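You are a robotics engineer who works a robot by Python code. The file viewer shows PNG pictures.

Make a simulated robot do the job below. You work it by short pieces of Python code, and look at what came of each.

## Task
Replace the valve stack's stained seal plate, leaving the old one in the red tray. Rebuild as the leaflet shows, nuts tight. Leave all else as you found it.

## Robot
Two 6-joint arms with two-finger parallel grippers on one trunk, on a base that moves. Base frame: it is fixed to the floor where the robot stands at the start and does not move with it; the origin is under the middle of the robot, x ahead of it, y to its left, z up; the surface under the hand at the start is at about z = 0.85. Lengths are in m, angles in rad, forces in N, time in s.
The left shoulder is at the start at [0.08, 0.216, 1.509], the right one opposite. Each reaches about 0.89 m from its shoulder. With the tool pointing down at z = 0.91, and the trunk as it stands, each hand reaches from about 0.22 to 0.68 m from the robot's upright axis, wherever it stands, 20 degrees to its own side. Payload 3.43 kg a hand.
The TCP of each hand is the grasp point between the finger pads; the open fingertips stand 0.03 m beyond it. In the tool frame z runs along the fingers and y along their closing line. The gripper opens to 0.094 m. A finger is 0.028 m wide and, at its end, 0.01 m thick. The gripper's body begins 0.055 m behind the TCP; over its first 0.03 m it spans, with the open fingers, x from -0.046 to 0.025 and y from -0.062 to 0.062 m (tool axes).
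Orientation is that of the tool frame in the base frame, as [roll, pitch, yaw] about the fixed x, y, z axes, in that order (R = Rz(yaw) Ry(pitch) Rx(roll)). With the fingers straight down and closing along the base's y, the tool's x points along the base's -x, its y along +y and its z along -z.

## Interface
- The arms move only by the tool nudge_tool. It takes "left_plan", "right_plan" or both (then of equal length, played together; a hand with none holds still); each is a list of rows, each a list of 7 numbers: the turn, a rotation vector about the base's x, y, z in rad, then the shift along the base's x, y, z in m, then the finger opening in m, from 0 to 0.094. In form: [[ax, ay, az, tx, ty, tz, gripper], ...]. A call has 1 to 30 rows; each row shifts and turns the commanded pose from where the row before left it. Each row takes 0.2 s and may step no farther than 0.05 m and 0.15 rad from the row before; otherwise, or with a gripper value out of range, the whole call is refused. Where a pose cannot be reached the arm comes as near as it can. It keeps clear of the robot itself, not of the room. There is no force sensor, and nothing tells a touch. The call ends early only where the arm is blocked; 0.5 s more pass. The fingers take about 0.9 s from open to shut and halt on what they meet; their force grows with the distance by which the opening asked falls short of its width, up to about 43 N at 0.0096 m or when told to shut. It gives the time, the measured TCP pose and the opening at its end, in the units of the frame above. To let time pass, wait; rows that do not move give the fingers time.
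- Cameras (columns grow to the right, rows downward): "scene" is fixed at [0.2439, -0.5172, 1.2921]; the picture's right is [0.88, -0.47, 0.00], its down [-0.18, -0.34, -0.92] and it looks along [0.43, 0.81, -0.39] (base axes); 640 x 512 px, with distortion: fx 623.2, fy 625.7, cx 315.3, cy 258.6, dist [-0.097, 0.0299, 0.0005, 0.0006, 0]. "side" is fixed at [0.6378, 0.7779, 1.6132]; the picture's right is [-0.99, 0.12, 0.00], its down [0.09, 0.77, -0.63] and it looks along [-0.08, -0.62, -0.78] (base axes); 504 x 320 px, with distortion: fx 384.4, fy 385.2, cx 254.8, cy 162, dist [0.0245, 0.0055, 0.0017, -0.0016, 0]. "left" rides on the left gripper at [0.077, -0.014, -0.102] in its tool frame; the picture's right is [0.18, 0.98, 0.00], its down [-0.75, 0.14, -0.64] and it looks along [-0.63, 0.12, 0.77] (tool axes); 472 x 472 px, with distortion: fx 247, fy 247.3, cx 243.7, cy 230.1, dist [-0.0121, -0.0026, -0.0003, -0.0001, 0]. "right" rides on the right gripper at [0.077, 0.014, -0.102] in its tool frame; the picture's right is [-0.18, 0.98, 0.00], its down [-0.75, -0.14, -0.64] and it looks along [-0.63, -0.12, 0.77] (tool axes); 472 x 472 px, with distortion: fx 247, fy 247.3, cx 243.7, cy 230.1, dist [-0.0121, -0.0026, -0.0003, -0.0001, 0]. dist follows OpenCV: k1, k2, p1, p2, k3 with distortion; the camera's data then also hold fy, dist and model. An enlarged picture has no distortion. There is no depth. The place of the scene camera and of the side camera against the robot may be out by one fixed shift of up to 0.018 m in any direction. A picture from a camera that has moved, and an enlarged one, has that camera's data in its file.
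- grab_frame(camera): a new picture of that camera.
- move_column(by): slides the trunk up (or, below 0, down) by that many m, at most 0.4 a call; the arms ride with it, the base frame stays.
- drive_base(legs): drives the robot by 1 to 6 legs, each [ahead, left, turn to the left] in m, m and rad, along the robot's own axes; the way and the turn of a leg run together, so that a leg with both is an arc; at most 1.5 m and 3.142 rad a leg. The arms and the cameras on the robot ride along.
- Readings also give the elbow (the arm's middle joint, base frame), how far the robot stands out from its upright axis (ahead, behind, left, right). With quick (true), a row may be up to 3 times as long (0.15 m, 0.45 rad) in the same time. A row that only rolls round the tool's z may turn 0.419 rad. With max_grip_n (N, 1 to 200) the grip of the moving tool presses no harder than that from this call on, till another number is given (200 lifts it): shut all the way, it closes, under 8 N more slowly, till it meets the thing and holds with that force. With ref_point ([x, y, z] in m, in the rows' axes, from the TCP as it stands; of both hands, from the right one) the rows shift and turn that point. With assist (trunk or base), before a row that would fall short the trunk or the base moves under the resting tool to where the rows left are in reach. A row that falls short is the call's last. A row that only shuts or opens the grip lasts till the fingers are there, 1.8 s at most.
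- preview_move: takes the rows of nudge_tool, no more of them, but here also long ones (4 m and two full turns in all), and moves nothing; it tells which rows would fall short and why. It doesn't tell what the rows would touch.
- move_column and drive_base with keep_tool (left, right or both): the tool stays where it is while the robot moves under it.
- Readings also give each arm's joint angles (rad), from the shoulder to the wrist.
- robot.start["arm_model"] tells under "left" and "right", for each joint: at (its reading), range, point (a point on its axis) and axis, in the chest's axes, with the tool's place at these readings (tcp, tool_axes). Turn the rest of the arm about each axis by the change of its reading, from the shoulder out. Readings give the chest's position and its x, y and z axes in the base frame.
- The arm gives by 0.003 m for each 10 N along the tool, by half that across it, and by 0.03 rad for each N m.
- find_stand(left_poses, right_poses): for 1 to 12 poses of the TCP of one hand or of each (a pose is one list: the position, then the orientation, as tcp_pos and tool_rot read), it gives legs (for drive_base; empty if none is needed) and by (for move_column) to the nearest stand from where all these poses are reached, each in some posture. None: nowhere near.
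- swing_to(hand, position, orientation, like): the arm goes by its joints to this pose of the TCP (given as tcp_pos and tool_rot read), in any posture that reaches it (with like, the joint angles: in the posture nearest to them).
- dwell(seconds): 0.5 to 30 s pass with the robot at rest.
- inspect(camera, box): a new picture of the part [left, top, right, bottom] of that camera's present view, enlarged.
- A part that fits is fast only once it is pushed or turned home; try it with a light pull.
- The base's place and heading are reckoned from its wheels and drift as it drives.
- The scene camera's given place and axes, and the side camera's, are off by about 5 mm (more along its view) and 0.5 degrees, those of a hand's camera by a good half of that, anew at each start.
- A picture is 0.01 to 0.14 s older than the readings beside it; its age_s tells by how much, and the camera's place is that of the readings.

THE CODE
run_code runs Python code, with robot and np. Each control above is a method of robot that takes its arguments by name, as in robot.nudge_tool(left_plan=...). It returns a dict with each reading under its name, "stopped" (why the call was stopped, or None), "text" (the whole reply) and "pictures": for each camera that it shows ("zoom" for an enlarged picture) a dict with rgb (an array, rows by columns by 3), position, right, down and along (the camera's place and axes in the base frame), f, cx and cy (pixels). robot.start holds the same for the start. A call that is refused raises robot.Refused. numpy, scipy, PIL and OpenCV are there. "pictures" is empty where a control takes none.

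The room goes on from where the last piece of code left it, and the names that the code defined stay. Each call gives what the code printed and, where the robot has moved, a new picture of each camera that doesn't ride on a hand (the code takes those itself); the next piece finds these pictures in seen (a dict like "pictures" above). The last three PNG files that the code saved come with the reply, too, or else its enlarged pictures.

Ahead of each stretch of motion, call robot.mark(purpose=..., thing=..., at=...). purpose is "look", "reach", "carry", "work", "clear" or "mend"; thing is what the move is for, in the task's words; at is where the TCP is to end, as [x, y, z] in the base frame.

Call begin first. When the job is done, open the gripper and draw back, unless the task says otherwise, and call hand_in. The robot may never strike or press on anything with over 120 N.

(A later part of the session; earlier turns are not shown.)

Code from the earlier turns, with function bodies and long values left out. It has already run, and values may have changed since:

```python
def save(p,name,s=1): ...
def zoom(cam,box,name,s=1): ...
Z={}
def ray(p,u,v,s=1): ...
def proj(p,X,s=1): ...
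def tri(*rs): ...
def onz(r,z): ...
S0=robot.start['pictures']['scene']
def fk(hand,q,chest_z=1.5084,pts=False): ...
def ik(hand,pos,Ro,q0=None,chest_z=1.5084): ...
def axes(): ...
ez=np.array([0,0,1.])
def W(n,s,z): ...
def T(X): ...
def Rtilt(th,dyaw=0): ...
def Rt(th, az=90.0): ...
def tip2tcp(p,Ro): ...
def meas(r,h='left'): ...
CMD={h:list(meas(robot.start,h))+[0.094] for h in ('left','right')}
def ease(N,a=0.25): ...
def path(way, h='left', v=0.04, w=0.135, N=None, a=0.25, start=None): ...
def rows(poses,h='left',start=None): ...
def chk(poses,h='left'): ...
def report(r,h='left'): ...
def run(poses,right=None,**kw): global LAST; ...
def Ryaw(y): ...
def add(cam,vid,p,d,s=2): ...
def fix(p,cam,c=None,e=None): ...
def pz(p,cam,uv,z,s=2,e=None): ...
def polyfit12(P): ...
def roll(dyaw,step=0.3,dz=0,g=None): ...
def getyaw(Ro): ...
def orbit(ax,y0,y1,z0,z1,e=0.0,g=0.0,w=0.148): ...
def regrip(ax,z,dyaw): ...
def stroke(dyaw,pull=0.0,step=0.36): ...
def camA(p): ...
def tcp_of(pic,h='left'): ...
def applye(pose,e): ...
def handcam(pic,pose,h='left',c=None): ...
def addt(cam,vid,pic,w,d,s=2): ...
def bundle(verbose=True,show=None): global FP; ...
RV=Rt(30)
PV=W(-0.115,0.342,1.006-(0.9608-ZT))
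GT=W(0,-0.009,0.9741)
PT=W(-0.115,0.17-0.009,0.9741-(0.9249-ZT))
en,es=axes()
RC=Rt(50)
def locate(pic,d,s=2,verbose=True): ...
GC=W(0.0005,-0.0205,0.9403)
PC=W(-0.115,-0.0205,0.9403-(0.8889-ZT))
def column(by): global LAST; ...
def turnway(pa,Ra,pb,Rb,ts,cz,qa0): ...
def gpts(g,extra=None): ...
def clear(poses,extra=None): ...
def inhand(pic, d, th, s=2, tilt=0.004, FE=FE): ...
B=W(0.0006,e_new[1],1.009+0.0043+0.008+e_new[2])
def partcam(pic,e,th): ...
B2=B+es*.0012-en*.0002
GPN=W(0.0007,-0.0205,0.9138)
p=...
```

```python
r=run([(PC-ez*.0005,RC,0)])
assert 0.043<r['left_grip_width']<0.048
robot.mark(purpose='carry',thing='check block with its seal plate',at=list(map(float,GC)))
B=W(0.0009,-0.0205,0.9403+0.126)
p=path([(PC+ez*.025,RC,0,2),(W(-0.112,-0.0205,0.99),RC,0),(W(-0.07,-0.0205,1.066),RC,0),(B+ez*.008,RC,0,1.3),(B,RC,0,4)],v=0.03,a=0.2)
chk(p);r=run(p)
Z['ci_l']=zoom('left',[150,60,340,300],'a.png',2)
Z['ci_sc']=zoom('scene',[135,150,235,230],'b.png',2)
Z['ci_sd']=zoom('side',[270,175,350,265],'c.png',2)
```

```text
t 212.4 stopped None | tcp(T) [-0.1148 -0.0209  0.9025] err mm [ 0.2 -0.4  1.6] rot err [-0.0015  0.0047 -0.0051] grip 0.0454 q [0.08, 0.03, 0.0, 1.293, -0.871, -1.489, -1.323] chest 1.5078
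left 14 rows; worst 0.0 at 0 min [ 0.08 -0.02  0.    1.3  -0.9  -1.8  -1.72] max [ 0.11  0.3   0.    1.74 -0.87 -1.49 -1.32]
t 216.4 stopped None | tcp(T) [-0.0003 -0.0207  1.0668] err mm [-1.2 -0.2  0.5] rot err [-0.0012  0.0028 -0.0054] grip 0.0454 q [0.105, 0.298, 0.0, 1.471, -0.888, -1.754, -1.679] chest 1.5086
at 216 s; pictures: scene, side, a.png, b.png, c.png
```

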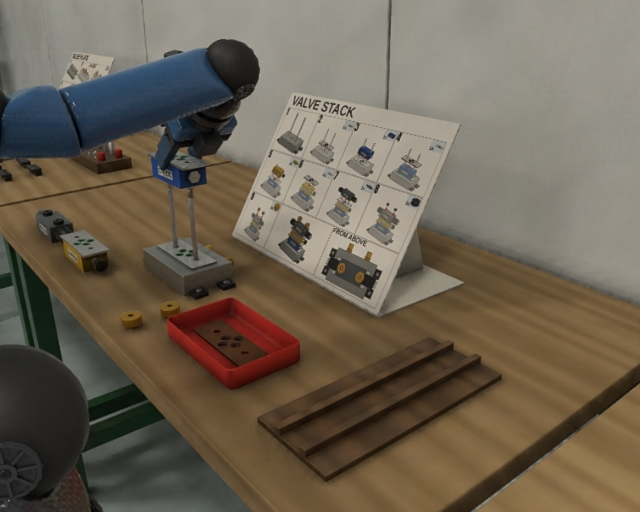

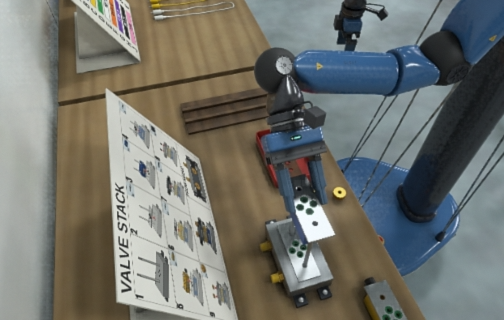

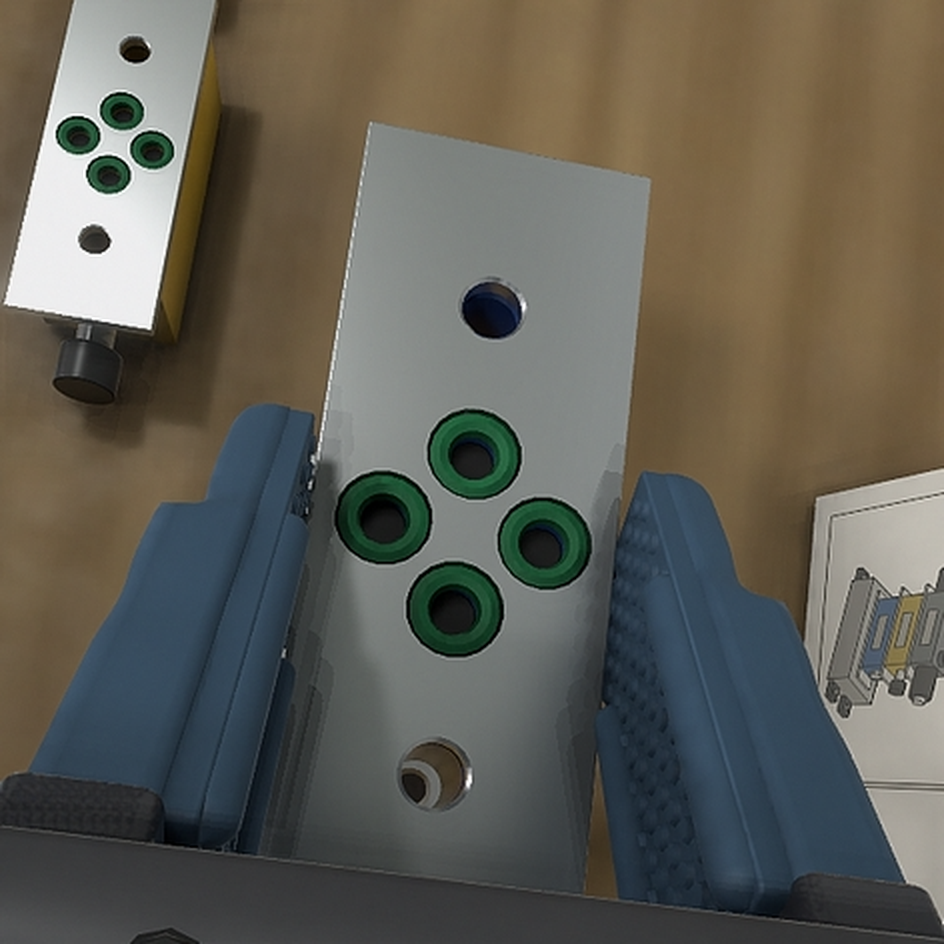

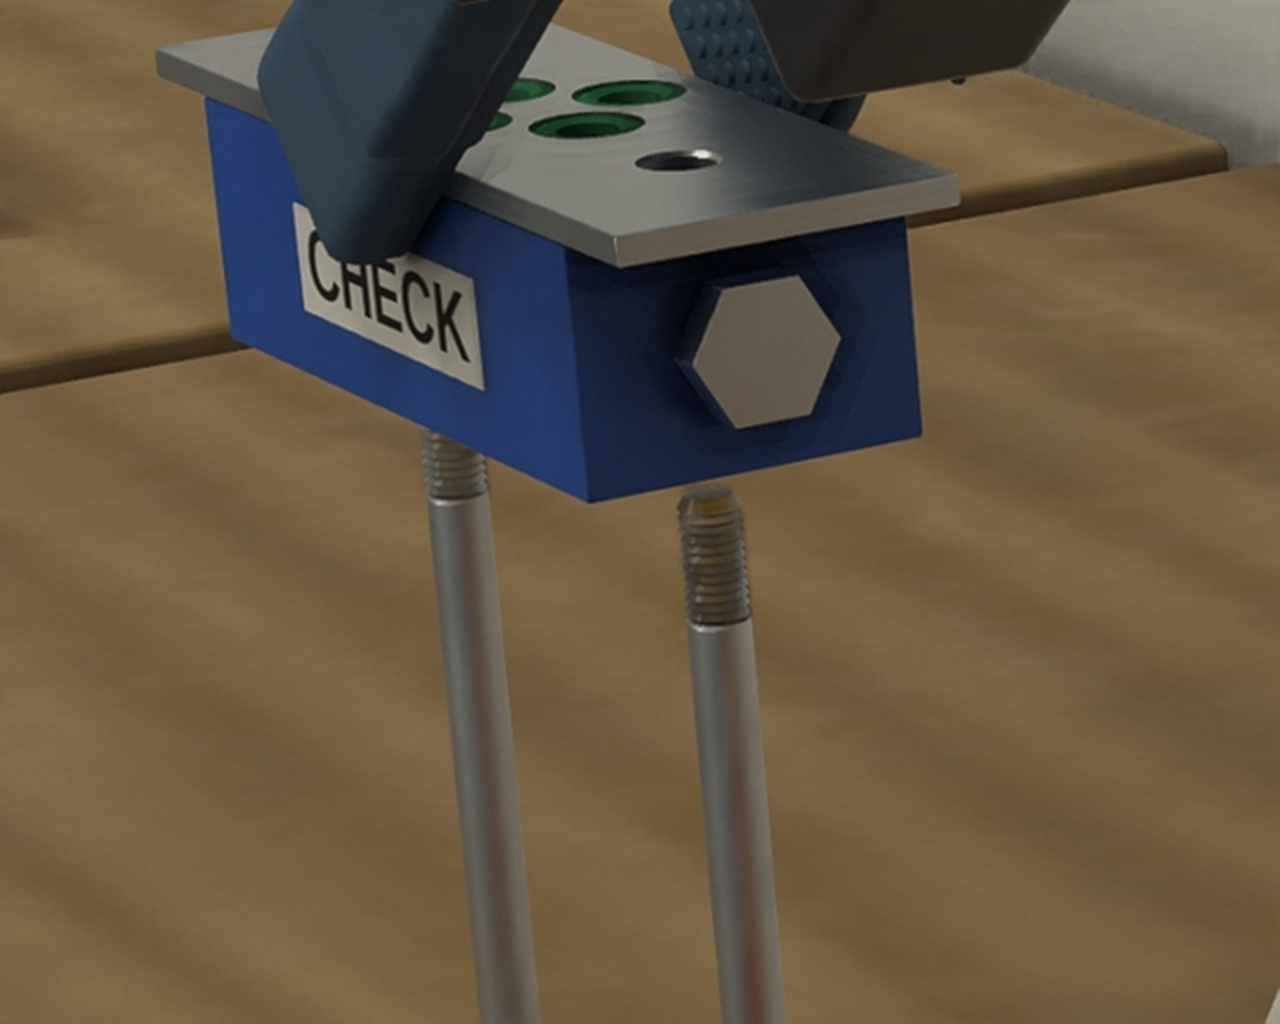

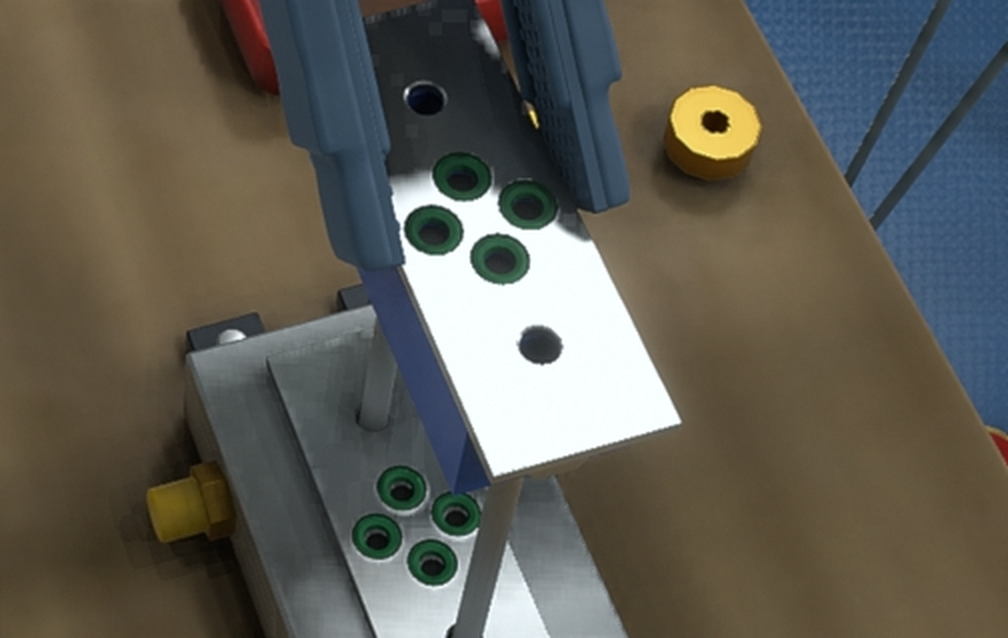

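```python
def corners(scp,sdp,d):
    sc=fix(scp,'scene');sd=fix(sdp,'side')
    for k,(a,b) in d.items():
        X,res=tri(ray(sc,*a,2),ray(sd,*b,2));print(k,(T(X)*1e3).round(1),res)
corners(Z['ci_sc'],Z['ci_sd'],dict(holeR=((679,160),(425,98)),FL=((156,51),(681,422)),ringR=((587,126),(462,176)),ringB=((629,93),(434,229))))
e=inhand(Z['ci_l'],dict(hf=(493,307),hn=(435,773),rf=(474,454),rn=(455,609),rl=(384,517),rr=(545,543),cl=(370,122),cr=(650,178)),50)
pc=partcam(Z['ci_l'],e,50);print('near stud',onz(ray(pc,406,790,2),-0.042))
```

```text
holeR [  -0.5  -36.2 1051.1] [0.0, 0.0]
FL [ -23.4   63.2 1050.1] [0.0002, 0.0002]
ringR [  -0.7  -12.4 1050.9] [0.0001, 0.0001]
ringB [  11.3   -0.4 1051. ] [0.0001, 0.0001]
tcp in part mm [  0.  -20.6  15.7] rot mrad [-0.6  2.  -2. ] res 1.0
near stud [-0.0008 -0.0364 -0.042 ]
at 216 s; pictures: none, as the robot has not moved
```

```python
B2=B+en*.0004+es*.0001
r=run(path([(B2-ez*.016,RC,0)],v=0.004,a=0.2))
if r['left_tcp_pos'][2]-CMD['left'][0][2]<0.003:
    r=run(path([(W(0.001,-0.0205,1.017),RC,0)],v=0.008,a=0.2))
Z['ci_l2']=zoom('left',[150,60,340,300],'a.png',2)
Z['ci_sc2']=zoom('scene',[135,160,235,240],'b.png',2)
```

```text
t 217.9 stopped None | tcp(T) [ 0.0007 -0.0203  1.0513] err mm [-0.6  0.1  1. ] rot err [ 0.0007  0.0038 -0.0037] grip 0.0454 q [0.103, 0.297, 0.0, 1.424, -0.883, -1.726, -1.641] chest 1.5086
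t 219.6 stopped None | tcp(T) [-0.0013 -0.0204  1.0185] err mm [-2.3  0.1  1.5] rot err [-0.003   0.0018 -0.0032] grip 0.0454 q [0.106, 0.297, 0.0, 1.319, -0.873, -1.656, -1.56] chest 1.5086
at 220 s; pictures: scene, side, a.png, b.png
```

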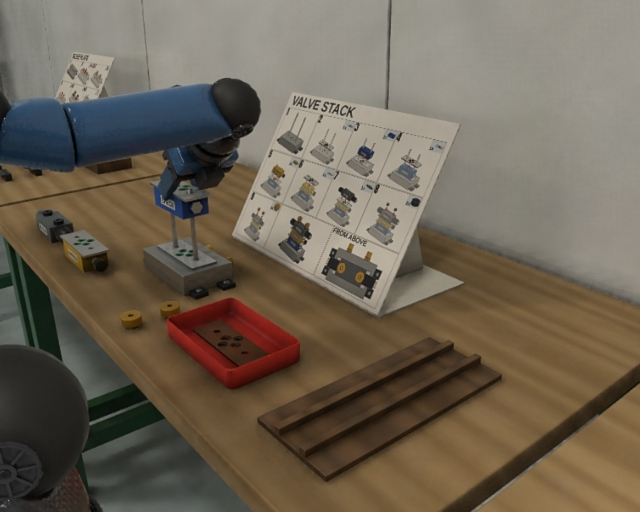

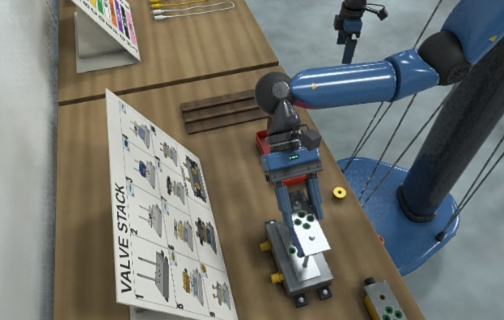

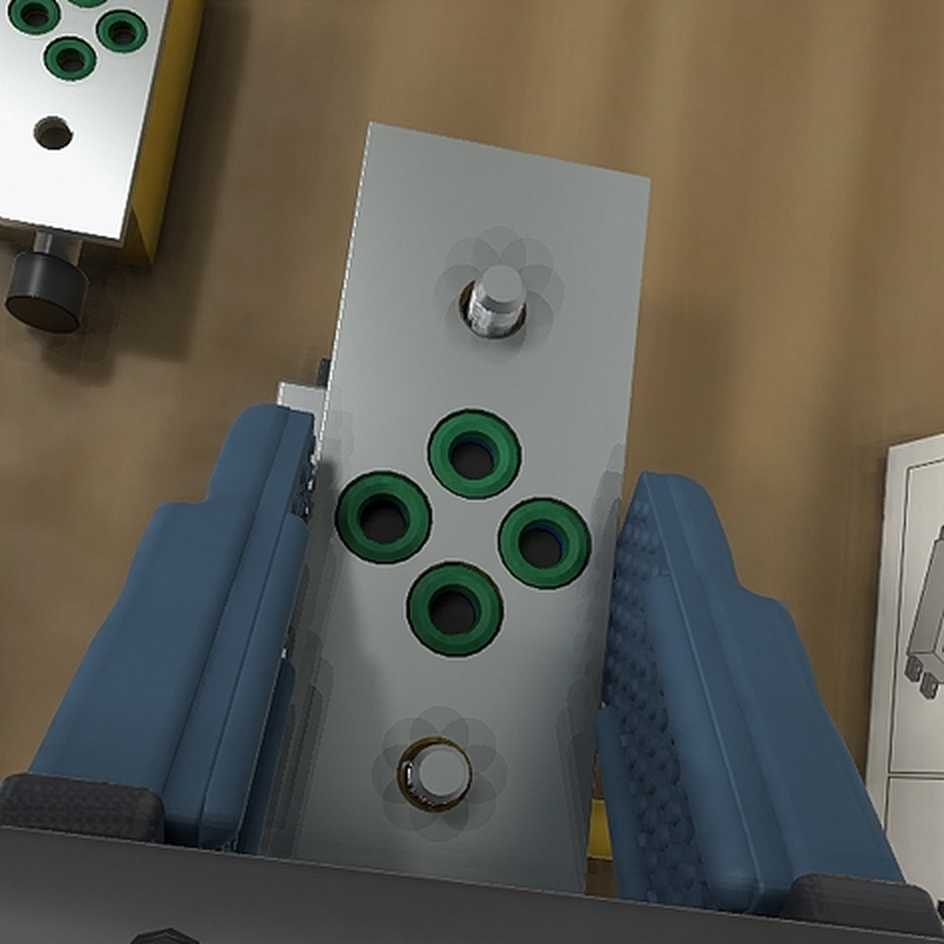

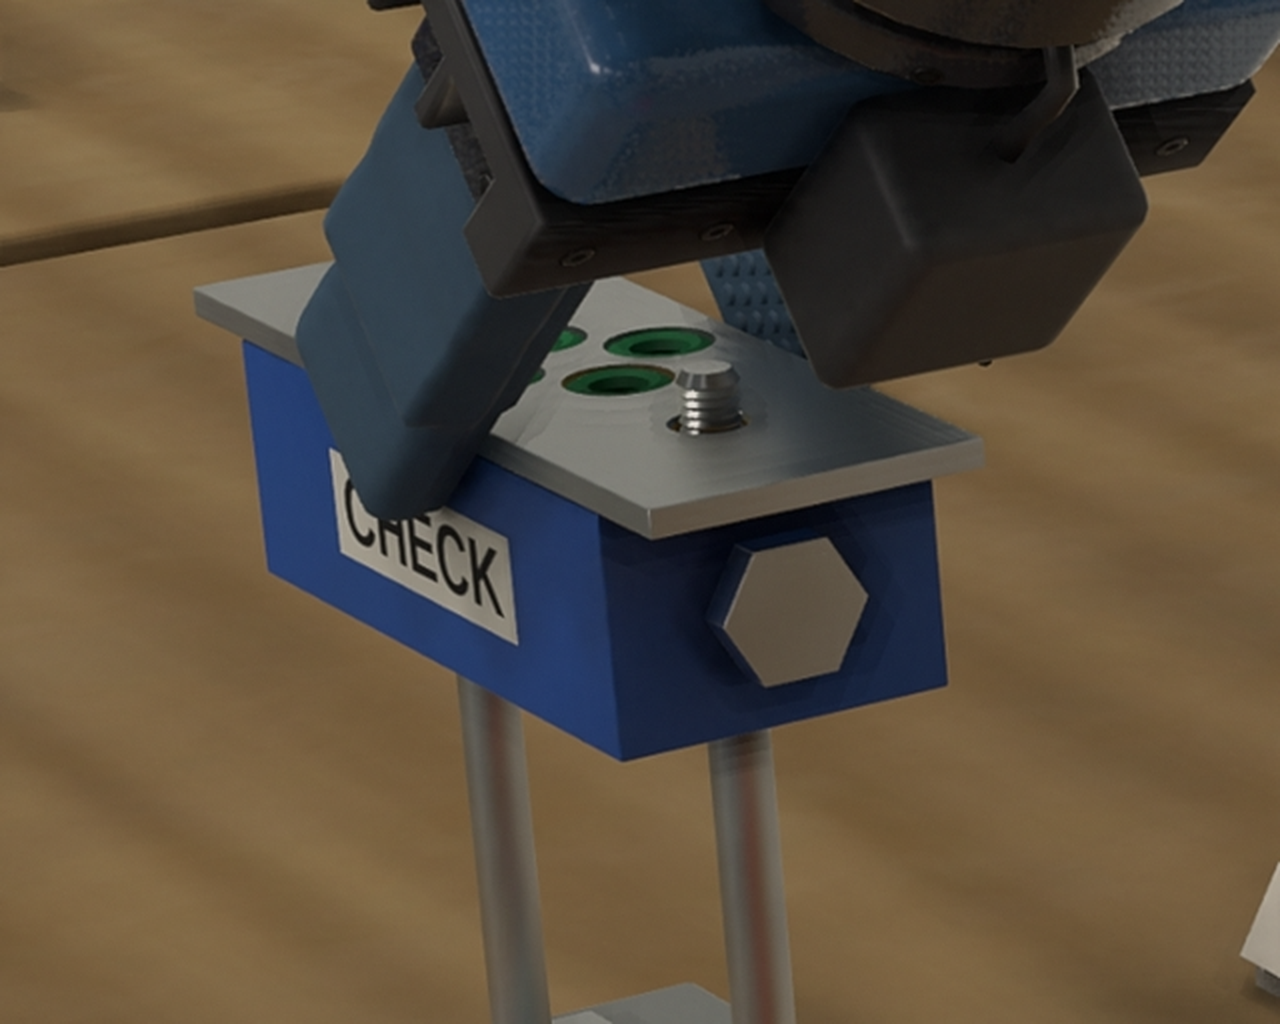

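```python
GC2=W(0.0008,-0.0208,0.9392)
r=run(path([(W(0.0009,-0.0207,0.955),RC,0),(GC2,RC,0,2.2)],v=0.015,a=0.25))
zoom('scene',[135,205,245,293],'c.png',2)
robot.mark(purpose='clear',thing='check block with its seal plate',at=list(map(float,W(0,-0.032,1.048))))
r=run([(GC2,RC,0.061)])
robot.mark(purpose='reach',thing='throttle block with its seal plate',at=list(map(float,PT)))
p=path([(W(0.0005,-0.027,0.962),RC,.062,1.5),(W(0.0005,-0.031,0.99),RC,.064,1.3),(W(0.0,-0.032,1.05),RC,.066),(W(-0.06,0.0,1.054),Rt(46),.066),(W(-0.11,0.09,1.0),Rt(36),.064),(PT+ez*.04,RV,.062),(PT-ez*.0003,RV,.058,2.5)],v=0.04,a=0.18)
chk(p)
for q in p: print(T(q[0]),end=' ')
r=run(p)
Z['t_o']=zoom('left',[165,90,325,290],'a.png',2)
zoom('scene',[135,205,245,293],'b.png',2)
```

```text
t 221.7 stopped None | tcp(T) [ 0.0006 -0.0198  0.9405] err mm [-0.2  1.   1.3] rot err [-0.0012  0.0028 -0.0034] grip 0.0454 q [0.106, 0.356, 0.0, 0.984, -0.874, -1.478, -1.351] chest 1.5086
t 222.9 stopped None | tcp(T) [ 0.0004 -0.0197  0.9408] err mm [-0.4  1.1  1.6] rot err [-0.0014  0.0041 -0.0029] grip 0.0608 q [0.106, 0.354, 0.0, 0.986, -0.874, -1.48, -1.353] chest 1.5086
left 16 rows; worst 0.0 at 0 min [ 0.08  0.03  0.    0.99 -0.88 -1.75 -2.04] max [ 0.71  0.35  0.    1.77 -0.46 -1.2  -1.35]
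[ 0.0007 -0.0222  0.9432] [ 0.0005 -0.0258  0.9562] [ 0.0005 -0.0302  0.9807] [ 0.0003 -0.0317  1.0224] [-0.0012 -0.0315  1.0507] [-0.038  -0.0136  1.0535] [-0.07    0.0097  1.0522] [-0.0908  0.0393  1.0366] [-0.1053  0.0724  1.0131] [-0.1121  0.1045  0.9899] [-0.1145  0.1423  0.9627] [-0.115   0.161   0.9387] [-0.115   0.161   0.9206] [-0.115   0.161   0.9073] [-0.115   0.161   0.9008] [-0.115   0.161   0.8989] t 227.7 stopped None | tcp(T) [-0.1153  0.1606  0.8991] err mm [-0.3 -0.4  0.2] rot err [ 0.0005  0.005  -0.0062] grip 0.0587 q [0.709, 0.145, 0.0, 1.293, -0.483, -1.197, -1.984] chest 1.5083
at 228 s; pictures: scene, side, c.png, a.png, b.png
```

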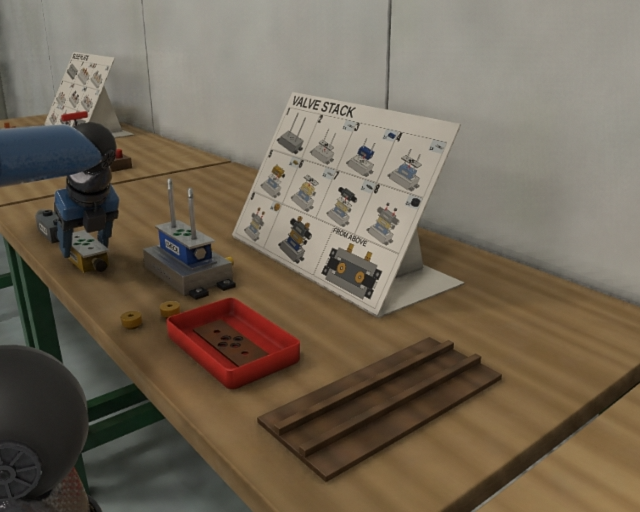

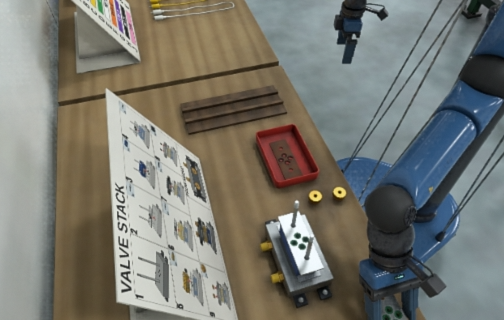

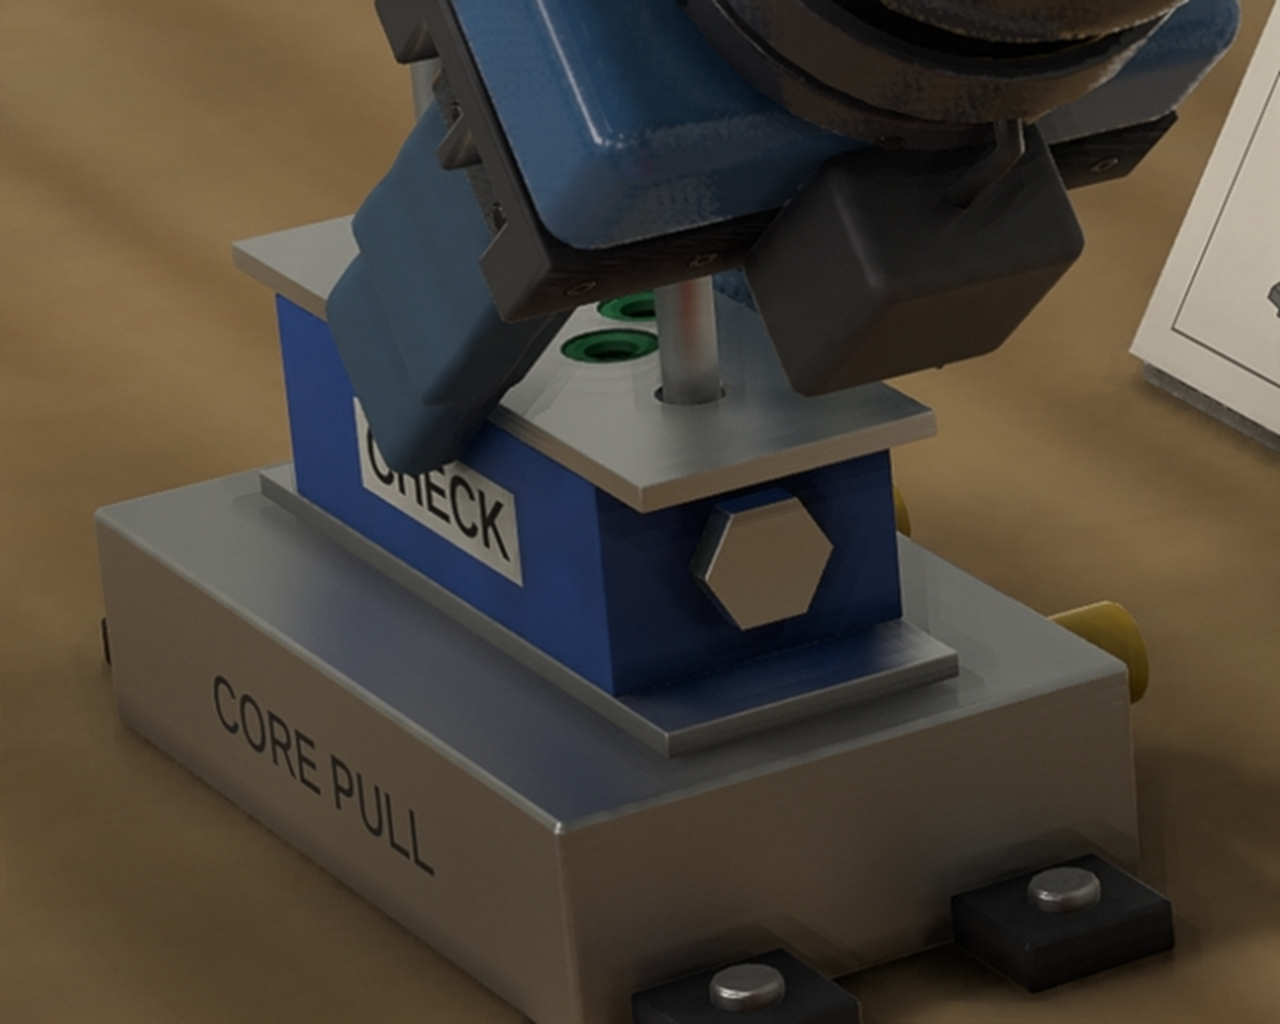

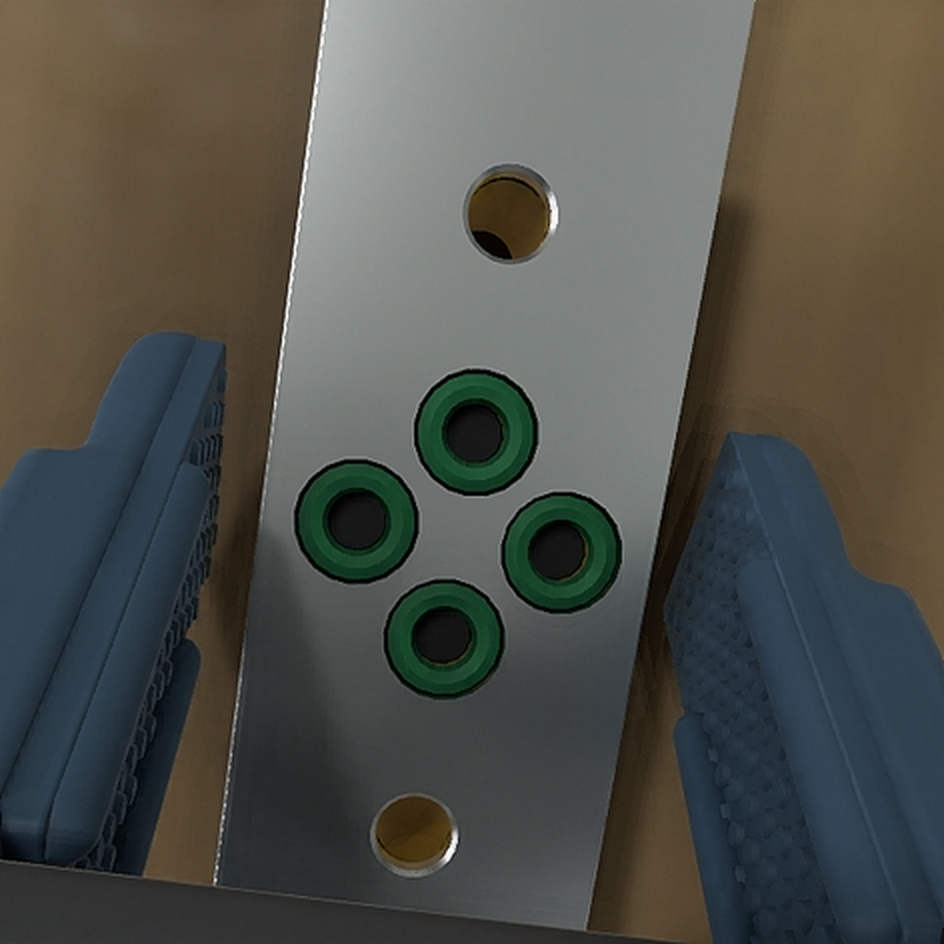

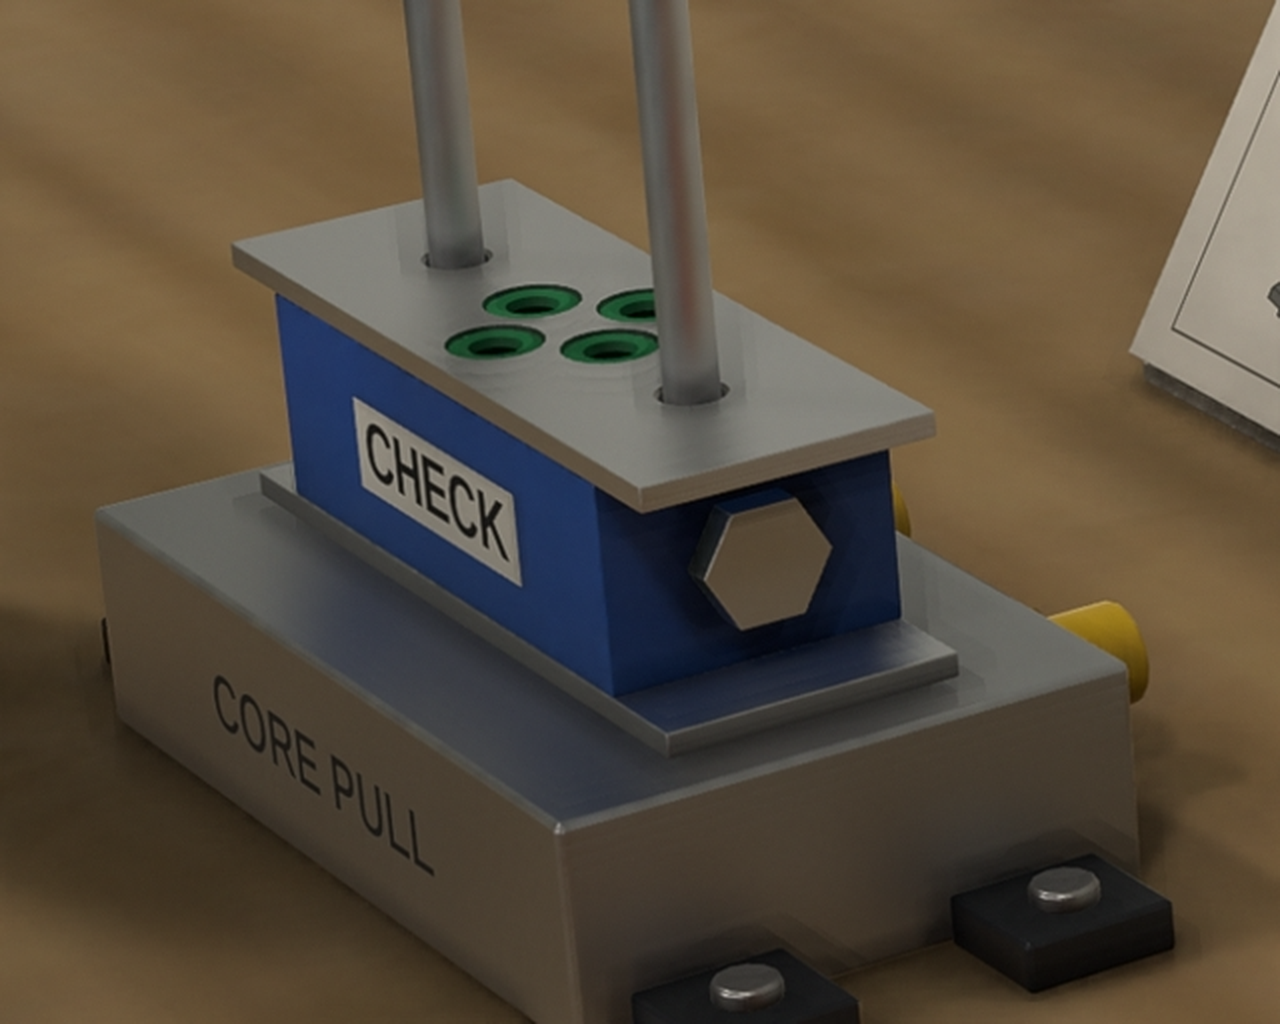

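```python
r=run([(PT-ez*.0003,RV,0)])
assert 0.043<r['left_grip_width']<0.048
robot.mark(purpose='carry',thing='throttle block with its seal plate',at=list(map(float,GT)))
B=W(0.0012,-0.0092,0.9741+0.090)
p=path([(PT+ez*.028,RV,0,2),(W(-0.114,0.135,0.985),RV,0),(W(-0.085,0.05,1.064),RV,0),(B+ez*.008,RV,0,1.2),(B,RV,0,4)],v=0.03,a=0.2)
chk(p);r=run(p)
Z['ti_l']=zoom('left',[165,90,325,290],'a.png',2)
Z['ti_sc']=zoom('scene',[135,150,235,230],'b.png',2)
Z['ti_sd']=zoom('side',[270,175,350,265],'c.png',2)
```

```text
t 228.8 stopped None | tcp(T) [-0.1152  0.1607  0.8987] err mm [-0.2 -0.3 -0.2] rot err [ 0.0005  0.005  -0.0062] grip 0.0455 q [0.709, 0.147, 0.0, 1.292, -0.483, -1.197, -1.983] chest 1.5082
left 17 rows; worst 0.0 at 0 min [ 0.25  0.08  0.    1.3  -0.54 -1.84 -2.06] max [ 0.71  0.32  0.    1.85 -0.46 -1.2  -1.79]
t 233.0 stopped None | tcp(T) [ 0.0009 -0.0089  1.0659] err mm [-0.3  0.3  1.8] rot err [-0.0016  0.0055 -0.0047] grip 0.0455 q [0.25, 0.321, 0.0, 1.578, -0.541, -1.82, -1.806] chest 1.5072
at 233 s; pictures: scene, side, a.png, b.png, c.png
```

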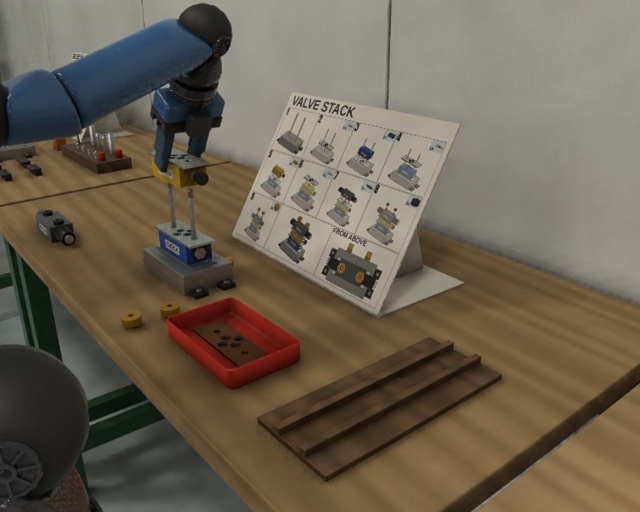

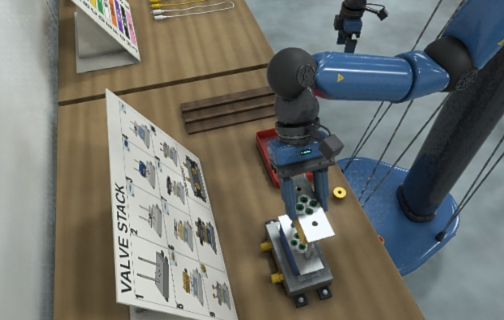

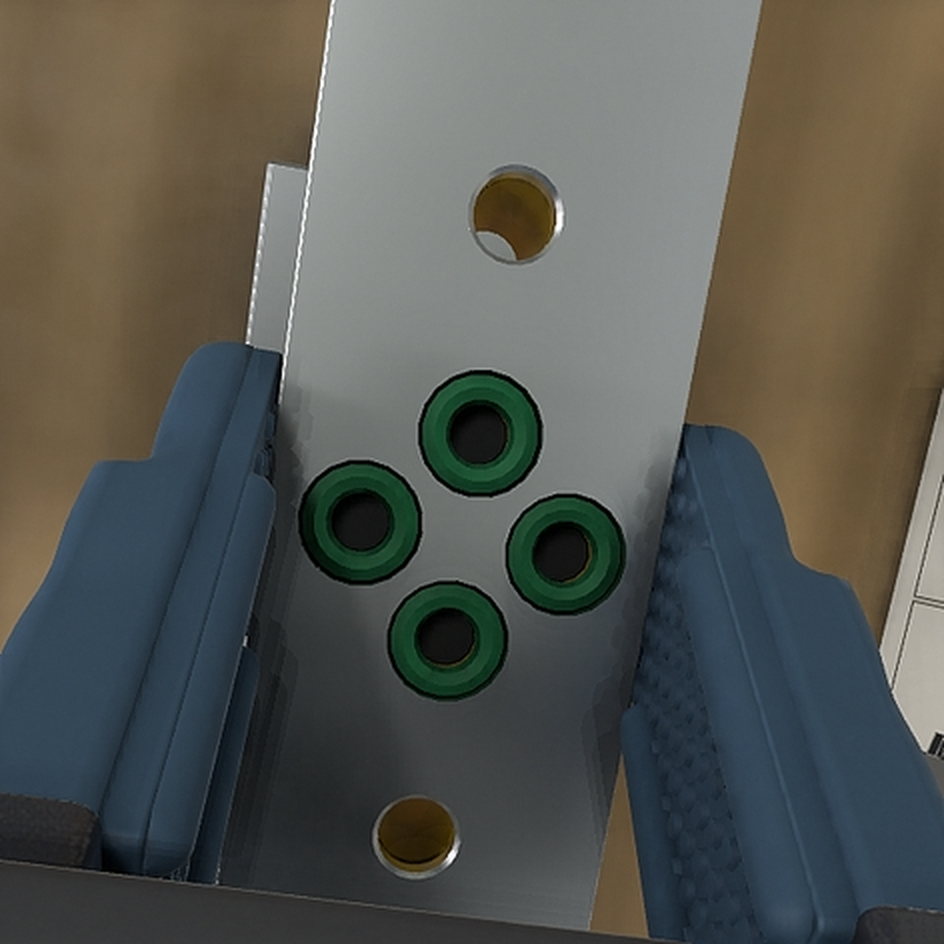

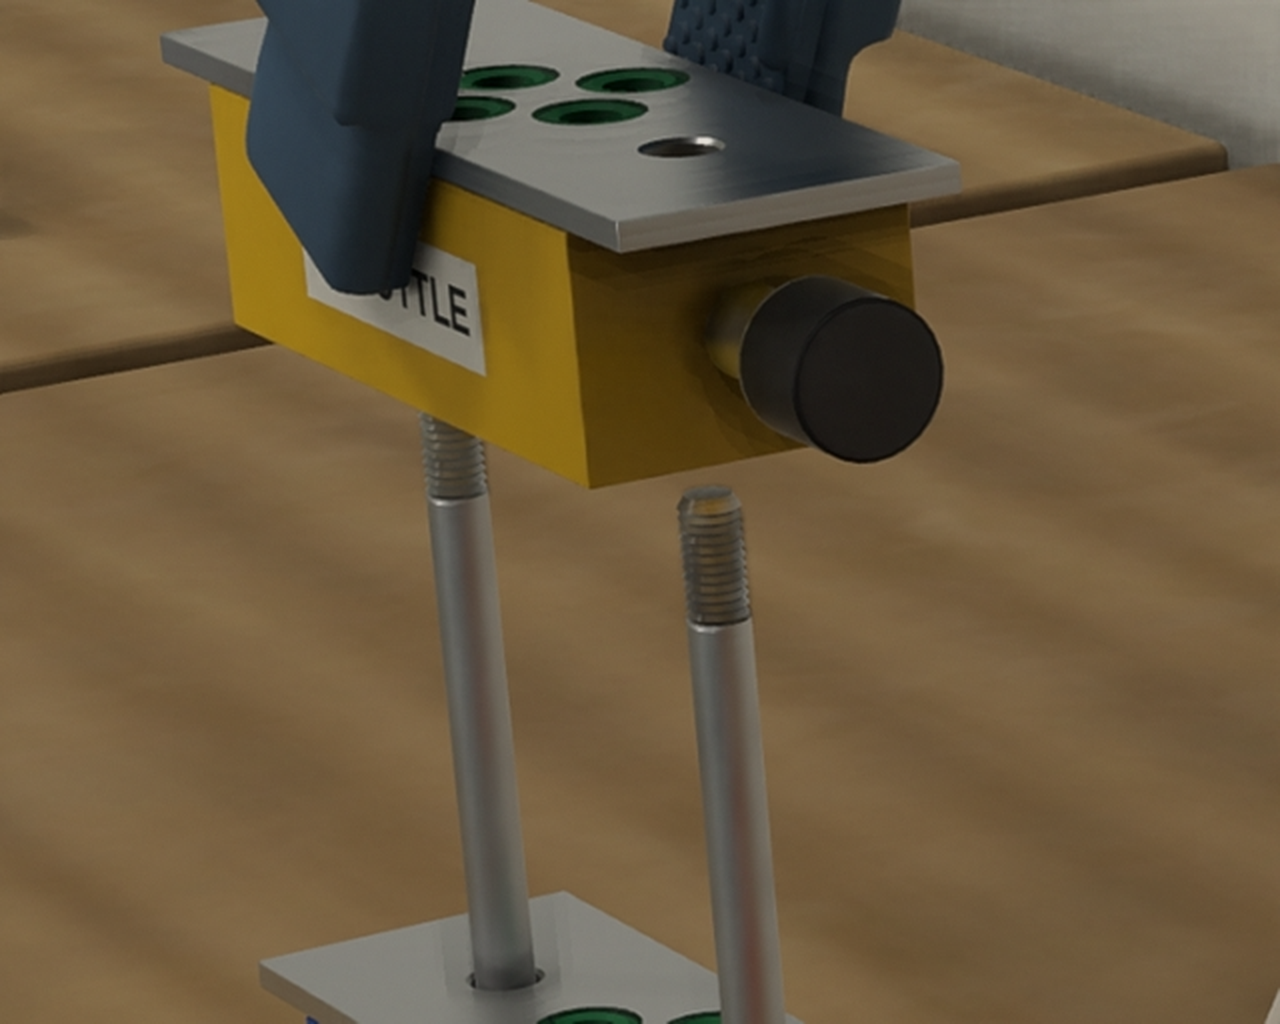

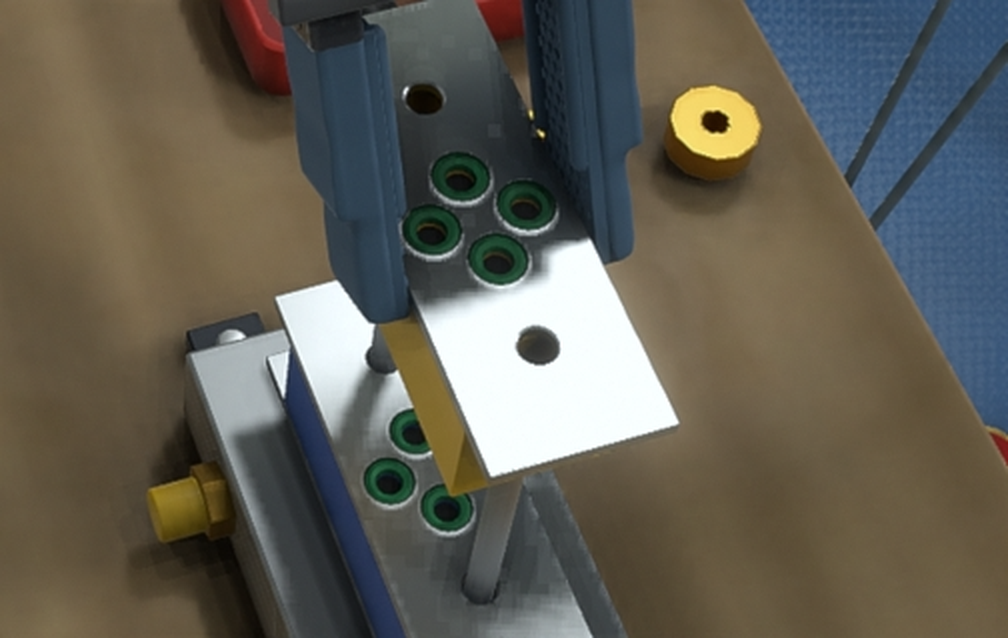

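```python
corners(Z['ti_sc'],Z['ti_sd'],dict(holeR=((681,147),(423,98)),FL=((161,37),(679,424)),ringR=((590,112),(460,178)),ringB=((633,80),(432,231))))
X=T(tri(ray(fix(Z['ti_sc'],'scene'),681,147,2),ray(fix(Z['ti_sd'],'side'),423,98,2))[0]);d=np.array([0,-.036])-X[:2];print(d)
if np.abs(d).max()<0.0015:
    B2=B+0.7*(en*d[0]+es*d[1])
    r=run(path([(B2-ez*.017,RV,0)],v=0.004,a=0.2))
    if r['left_tcp_pos'][2]-CMD['left'][0][2]<0.003:
        r=run(path([(B2-ez*.05,RV,0)],v=0.008,a=0.2))
    Z['ti_l2']=zoom('left',[165,90,325,290],'a.png',2)
    Z['ti_sc2']=zoom('scene',[135,160,235,240],'b.png',2)
```

```text
holeR [   0.3  -35.5 1052.4] [0.0, 0.0]
FL [ -22.2   64.2 1051.6] [0.0002, 0.0002]
ringR [   0.4  -11.2 1052.2] [0.0001, 0.0001]
ringB [  12.4    0.7 1052.3] [0.0002, 0.0002]
[-0.0003 -0.0005]
t 234.4 stopped None | tcp(T) [ 0.0018 -0.0094  1.0483] err mm [0.8 0.2 1.2] rot err [-0.0016  0.0055 -0.0047] grip 0.0455 q [0.246, 0.309, 0.0, 1.541, -0.536, -1.78, -1.778] chest 1.5072
t 235.9 stopped None | tcp(T) [ 0.0003 -0.0095  1.0151] err mm [-0.6  0.1  1. ] rot err [ 0.0012  0.0069 -0.0052] grip 0.0455 q [0.246, 0.3, 0.0, 1.45, -0.531, -1.695, -1.724] chest 1.5072
at 236 s; pictures: scene, side, a.png, b.png
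```

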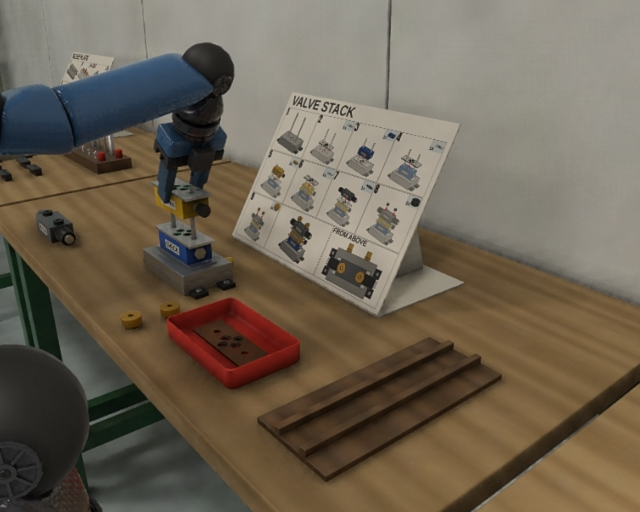

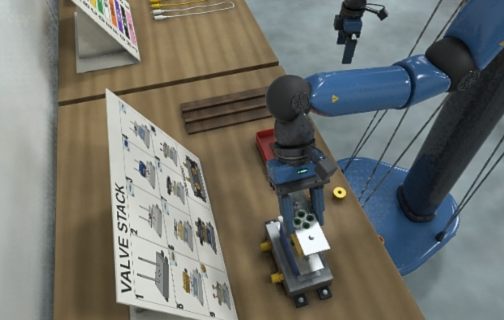

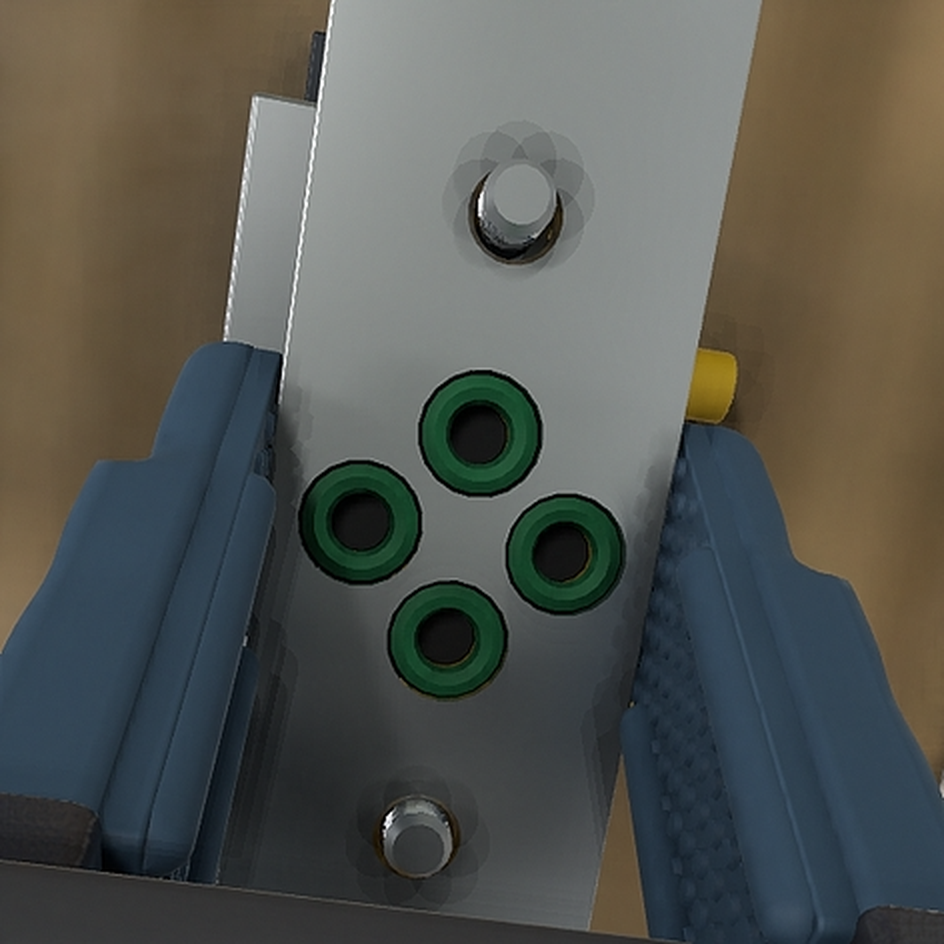

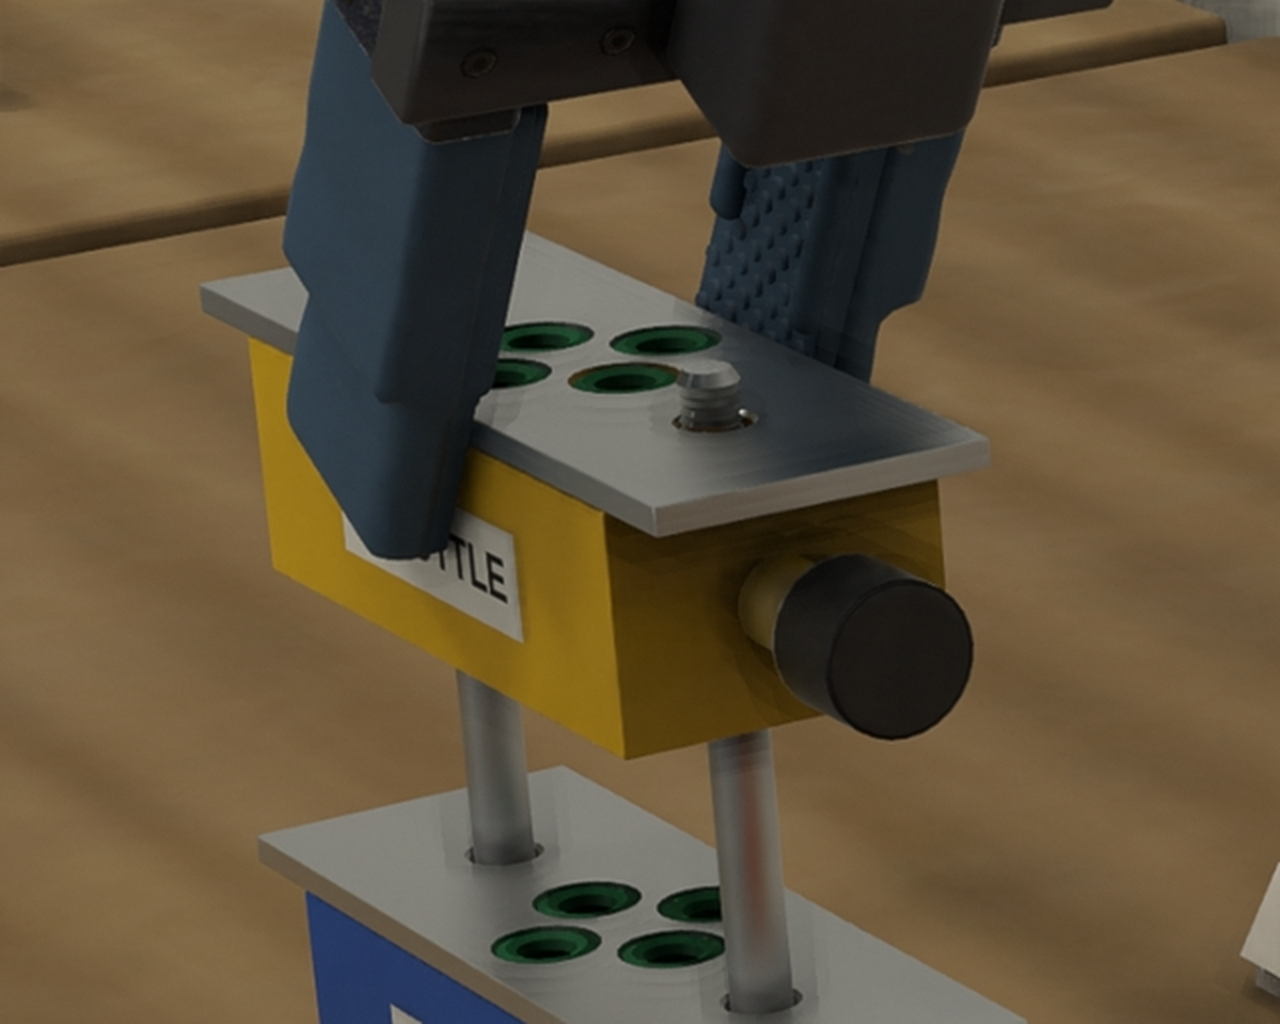

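```python
GT2=W(0.0008,-0.0093,0.9723)
r=run(path([(GT2+ez*.012,RV,0),(GT2,RV,0,2)],v=0.012,a=0.25))
robot.mark(purpose='clear',thing='throttle block with its seal plate',at=list(map(float,W(0,-0.009,1.05))))
r=run([(GT2,RV,0.061)])
robot.mark(purpose='reach',thing='IN/OUT valve',at=list(map(float,PV)))
p=path([(W(0.0005,-0.009,1.01),RV,.062,1.5),(W(0,-0.009,1.05),RV,.066),(W(-0.05,0.05,1.055),RV,.066),(W(-0.105,0.22,1.0),RV,.064),(PV+ez*.045,RV,.062),(PV,RV,.058,2.5)],v=0.04,a=0.18)
chk(p);r=run(p)
Z['v_o']=zoom('left',[165,110,325,290],'a.png',2)
zoom('scene',[135,185,245,273],'b.png',2)
u,v=proj(fix(S0,'scene'),PV-ez*.02)[0]
Z['v_osc']=zoom('scene',[u-45,v-45,u+45,v+27],'c.png',2)
```

```text
t 237.4 stopped None | tcp(T) [ 0.0003 -0.0092  0.9739] err mm [-0.5  0.1  1.6] rot err [ 0.0005  0.005  -0.0062] grip 0.0455 q [0.248, 0.3, 0.0, 1.321, -0.524, -1.581, -1.662] chest 1.5072
t 238.7 stopped None | tcp(T) [-0.0011 -0.01    0.9734] err mm [-1.9 -0.7  1.1] rot err [ 0.0008  0.0033 -0.0082] grip 0.0609 q [0.248, 0.298, 0.0, 1.321, -0.524, -1.581, -1.662] chest 1.5097
left 19 rows; worst 0.0 at 0 min [ 0.25  0.17  0.    0.53 -0.53 -1.78 -2.28] max [ 1.02  0.62  0.    1.73 -0.39 -0.81 -1.65]
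t 242.7 stopped None | tcp(T) [-0.1165  0.3414  0.8968] err mm [-1.5 -0.6  1.6] rot err [ 0.0031  0.002  -0.0042] grip 0.0588 q [1.019, 0.59, 0.0, 0.595, -0.469, -0.834, -2.155] chest 1.5097
at 243 s; pictures: scene, side, a.png, b.png, c.png
```

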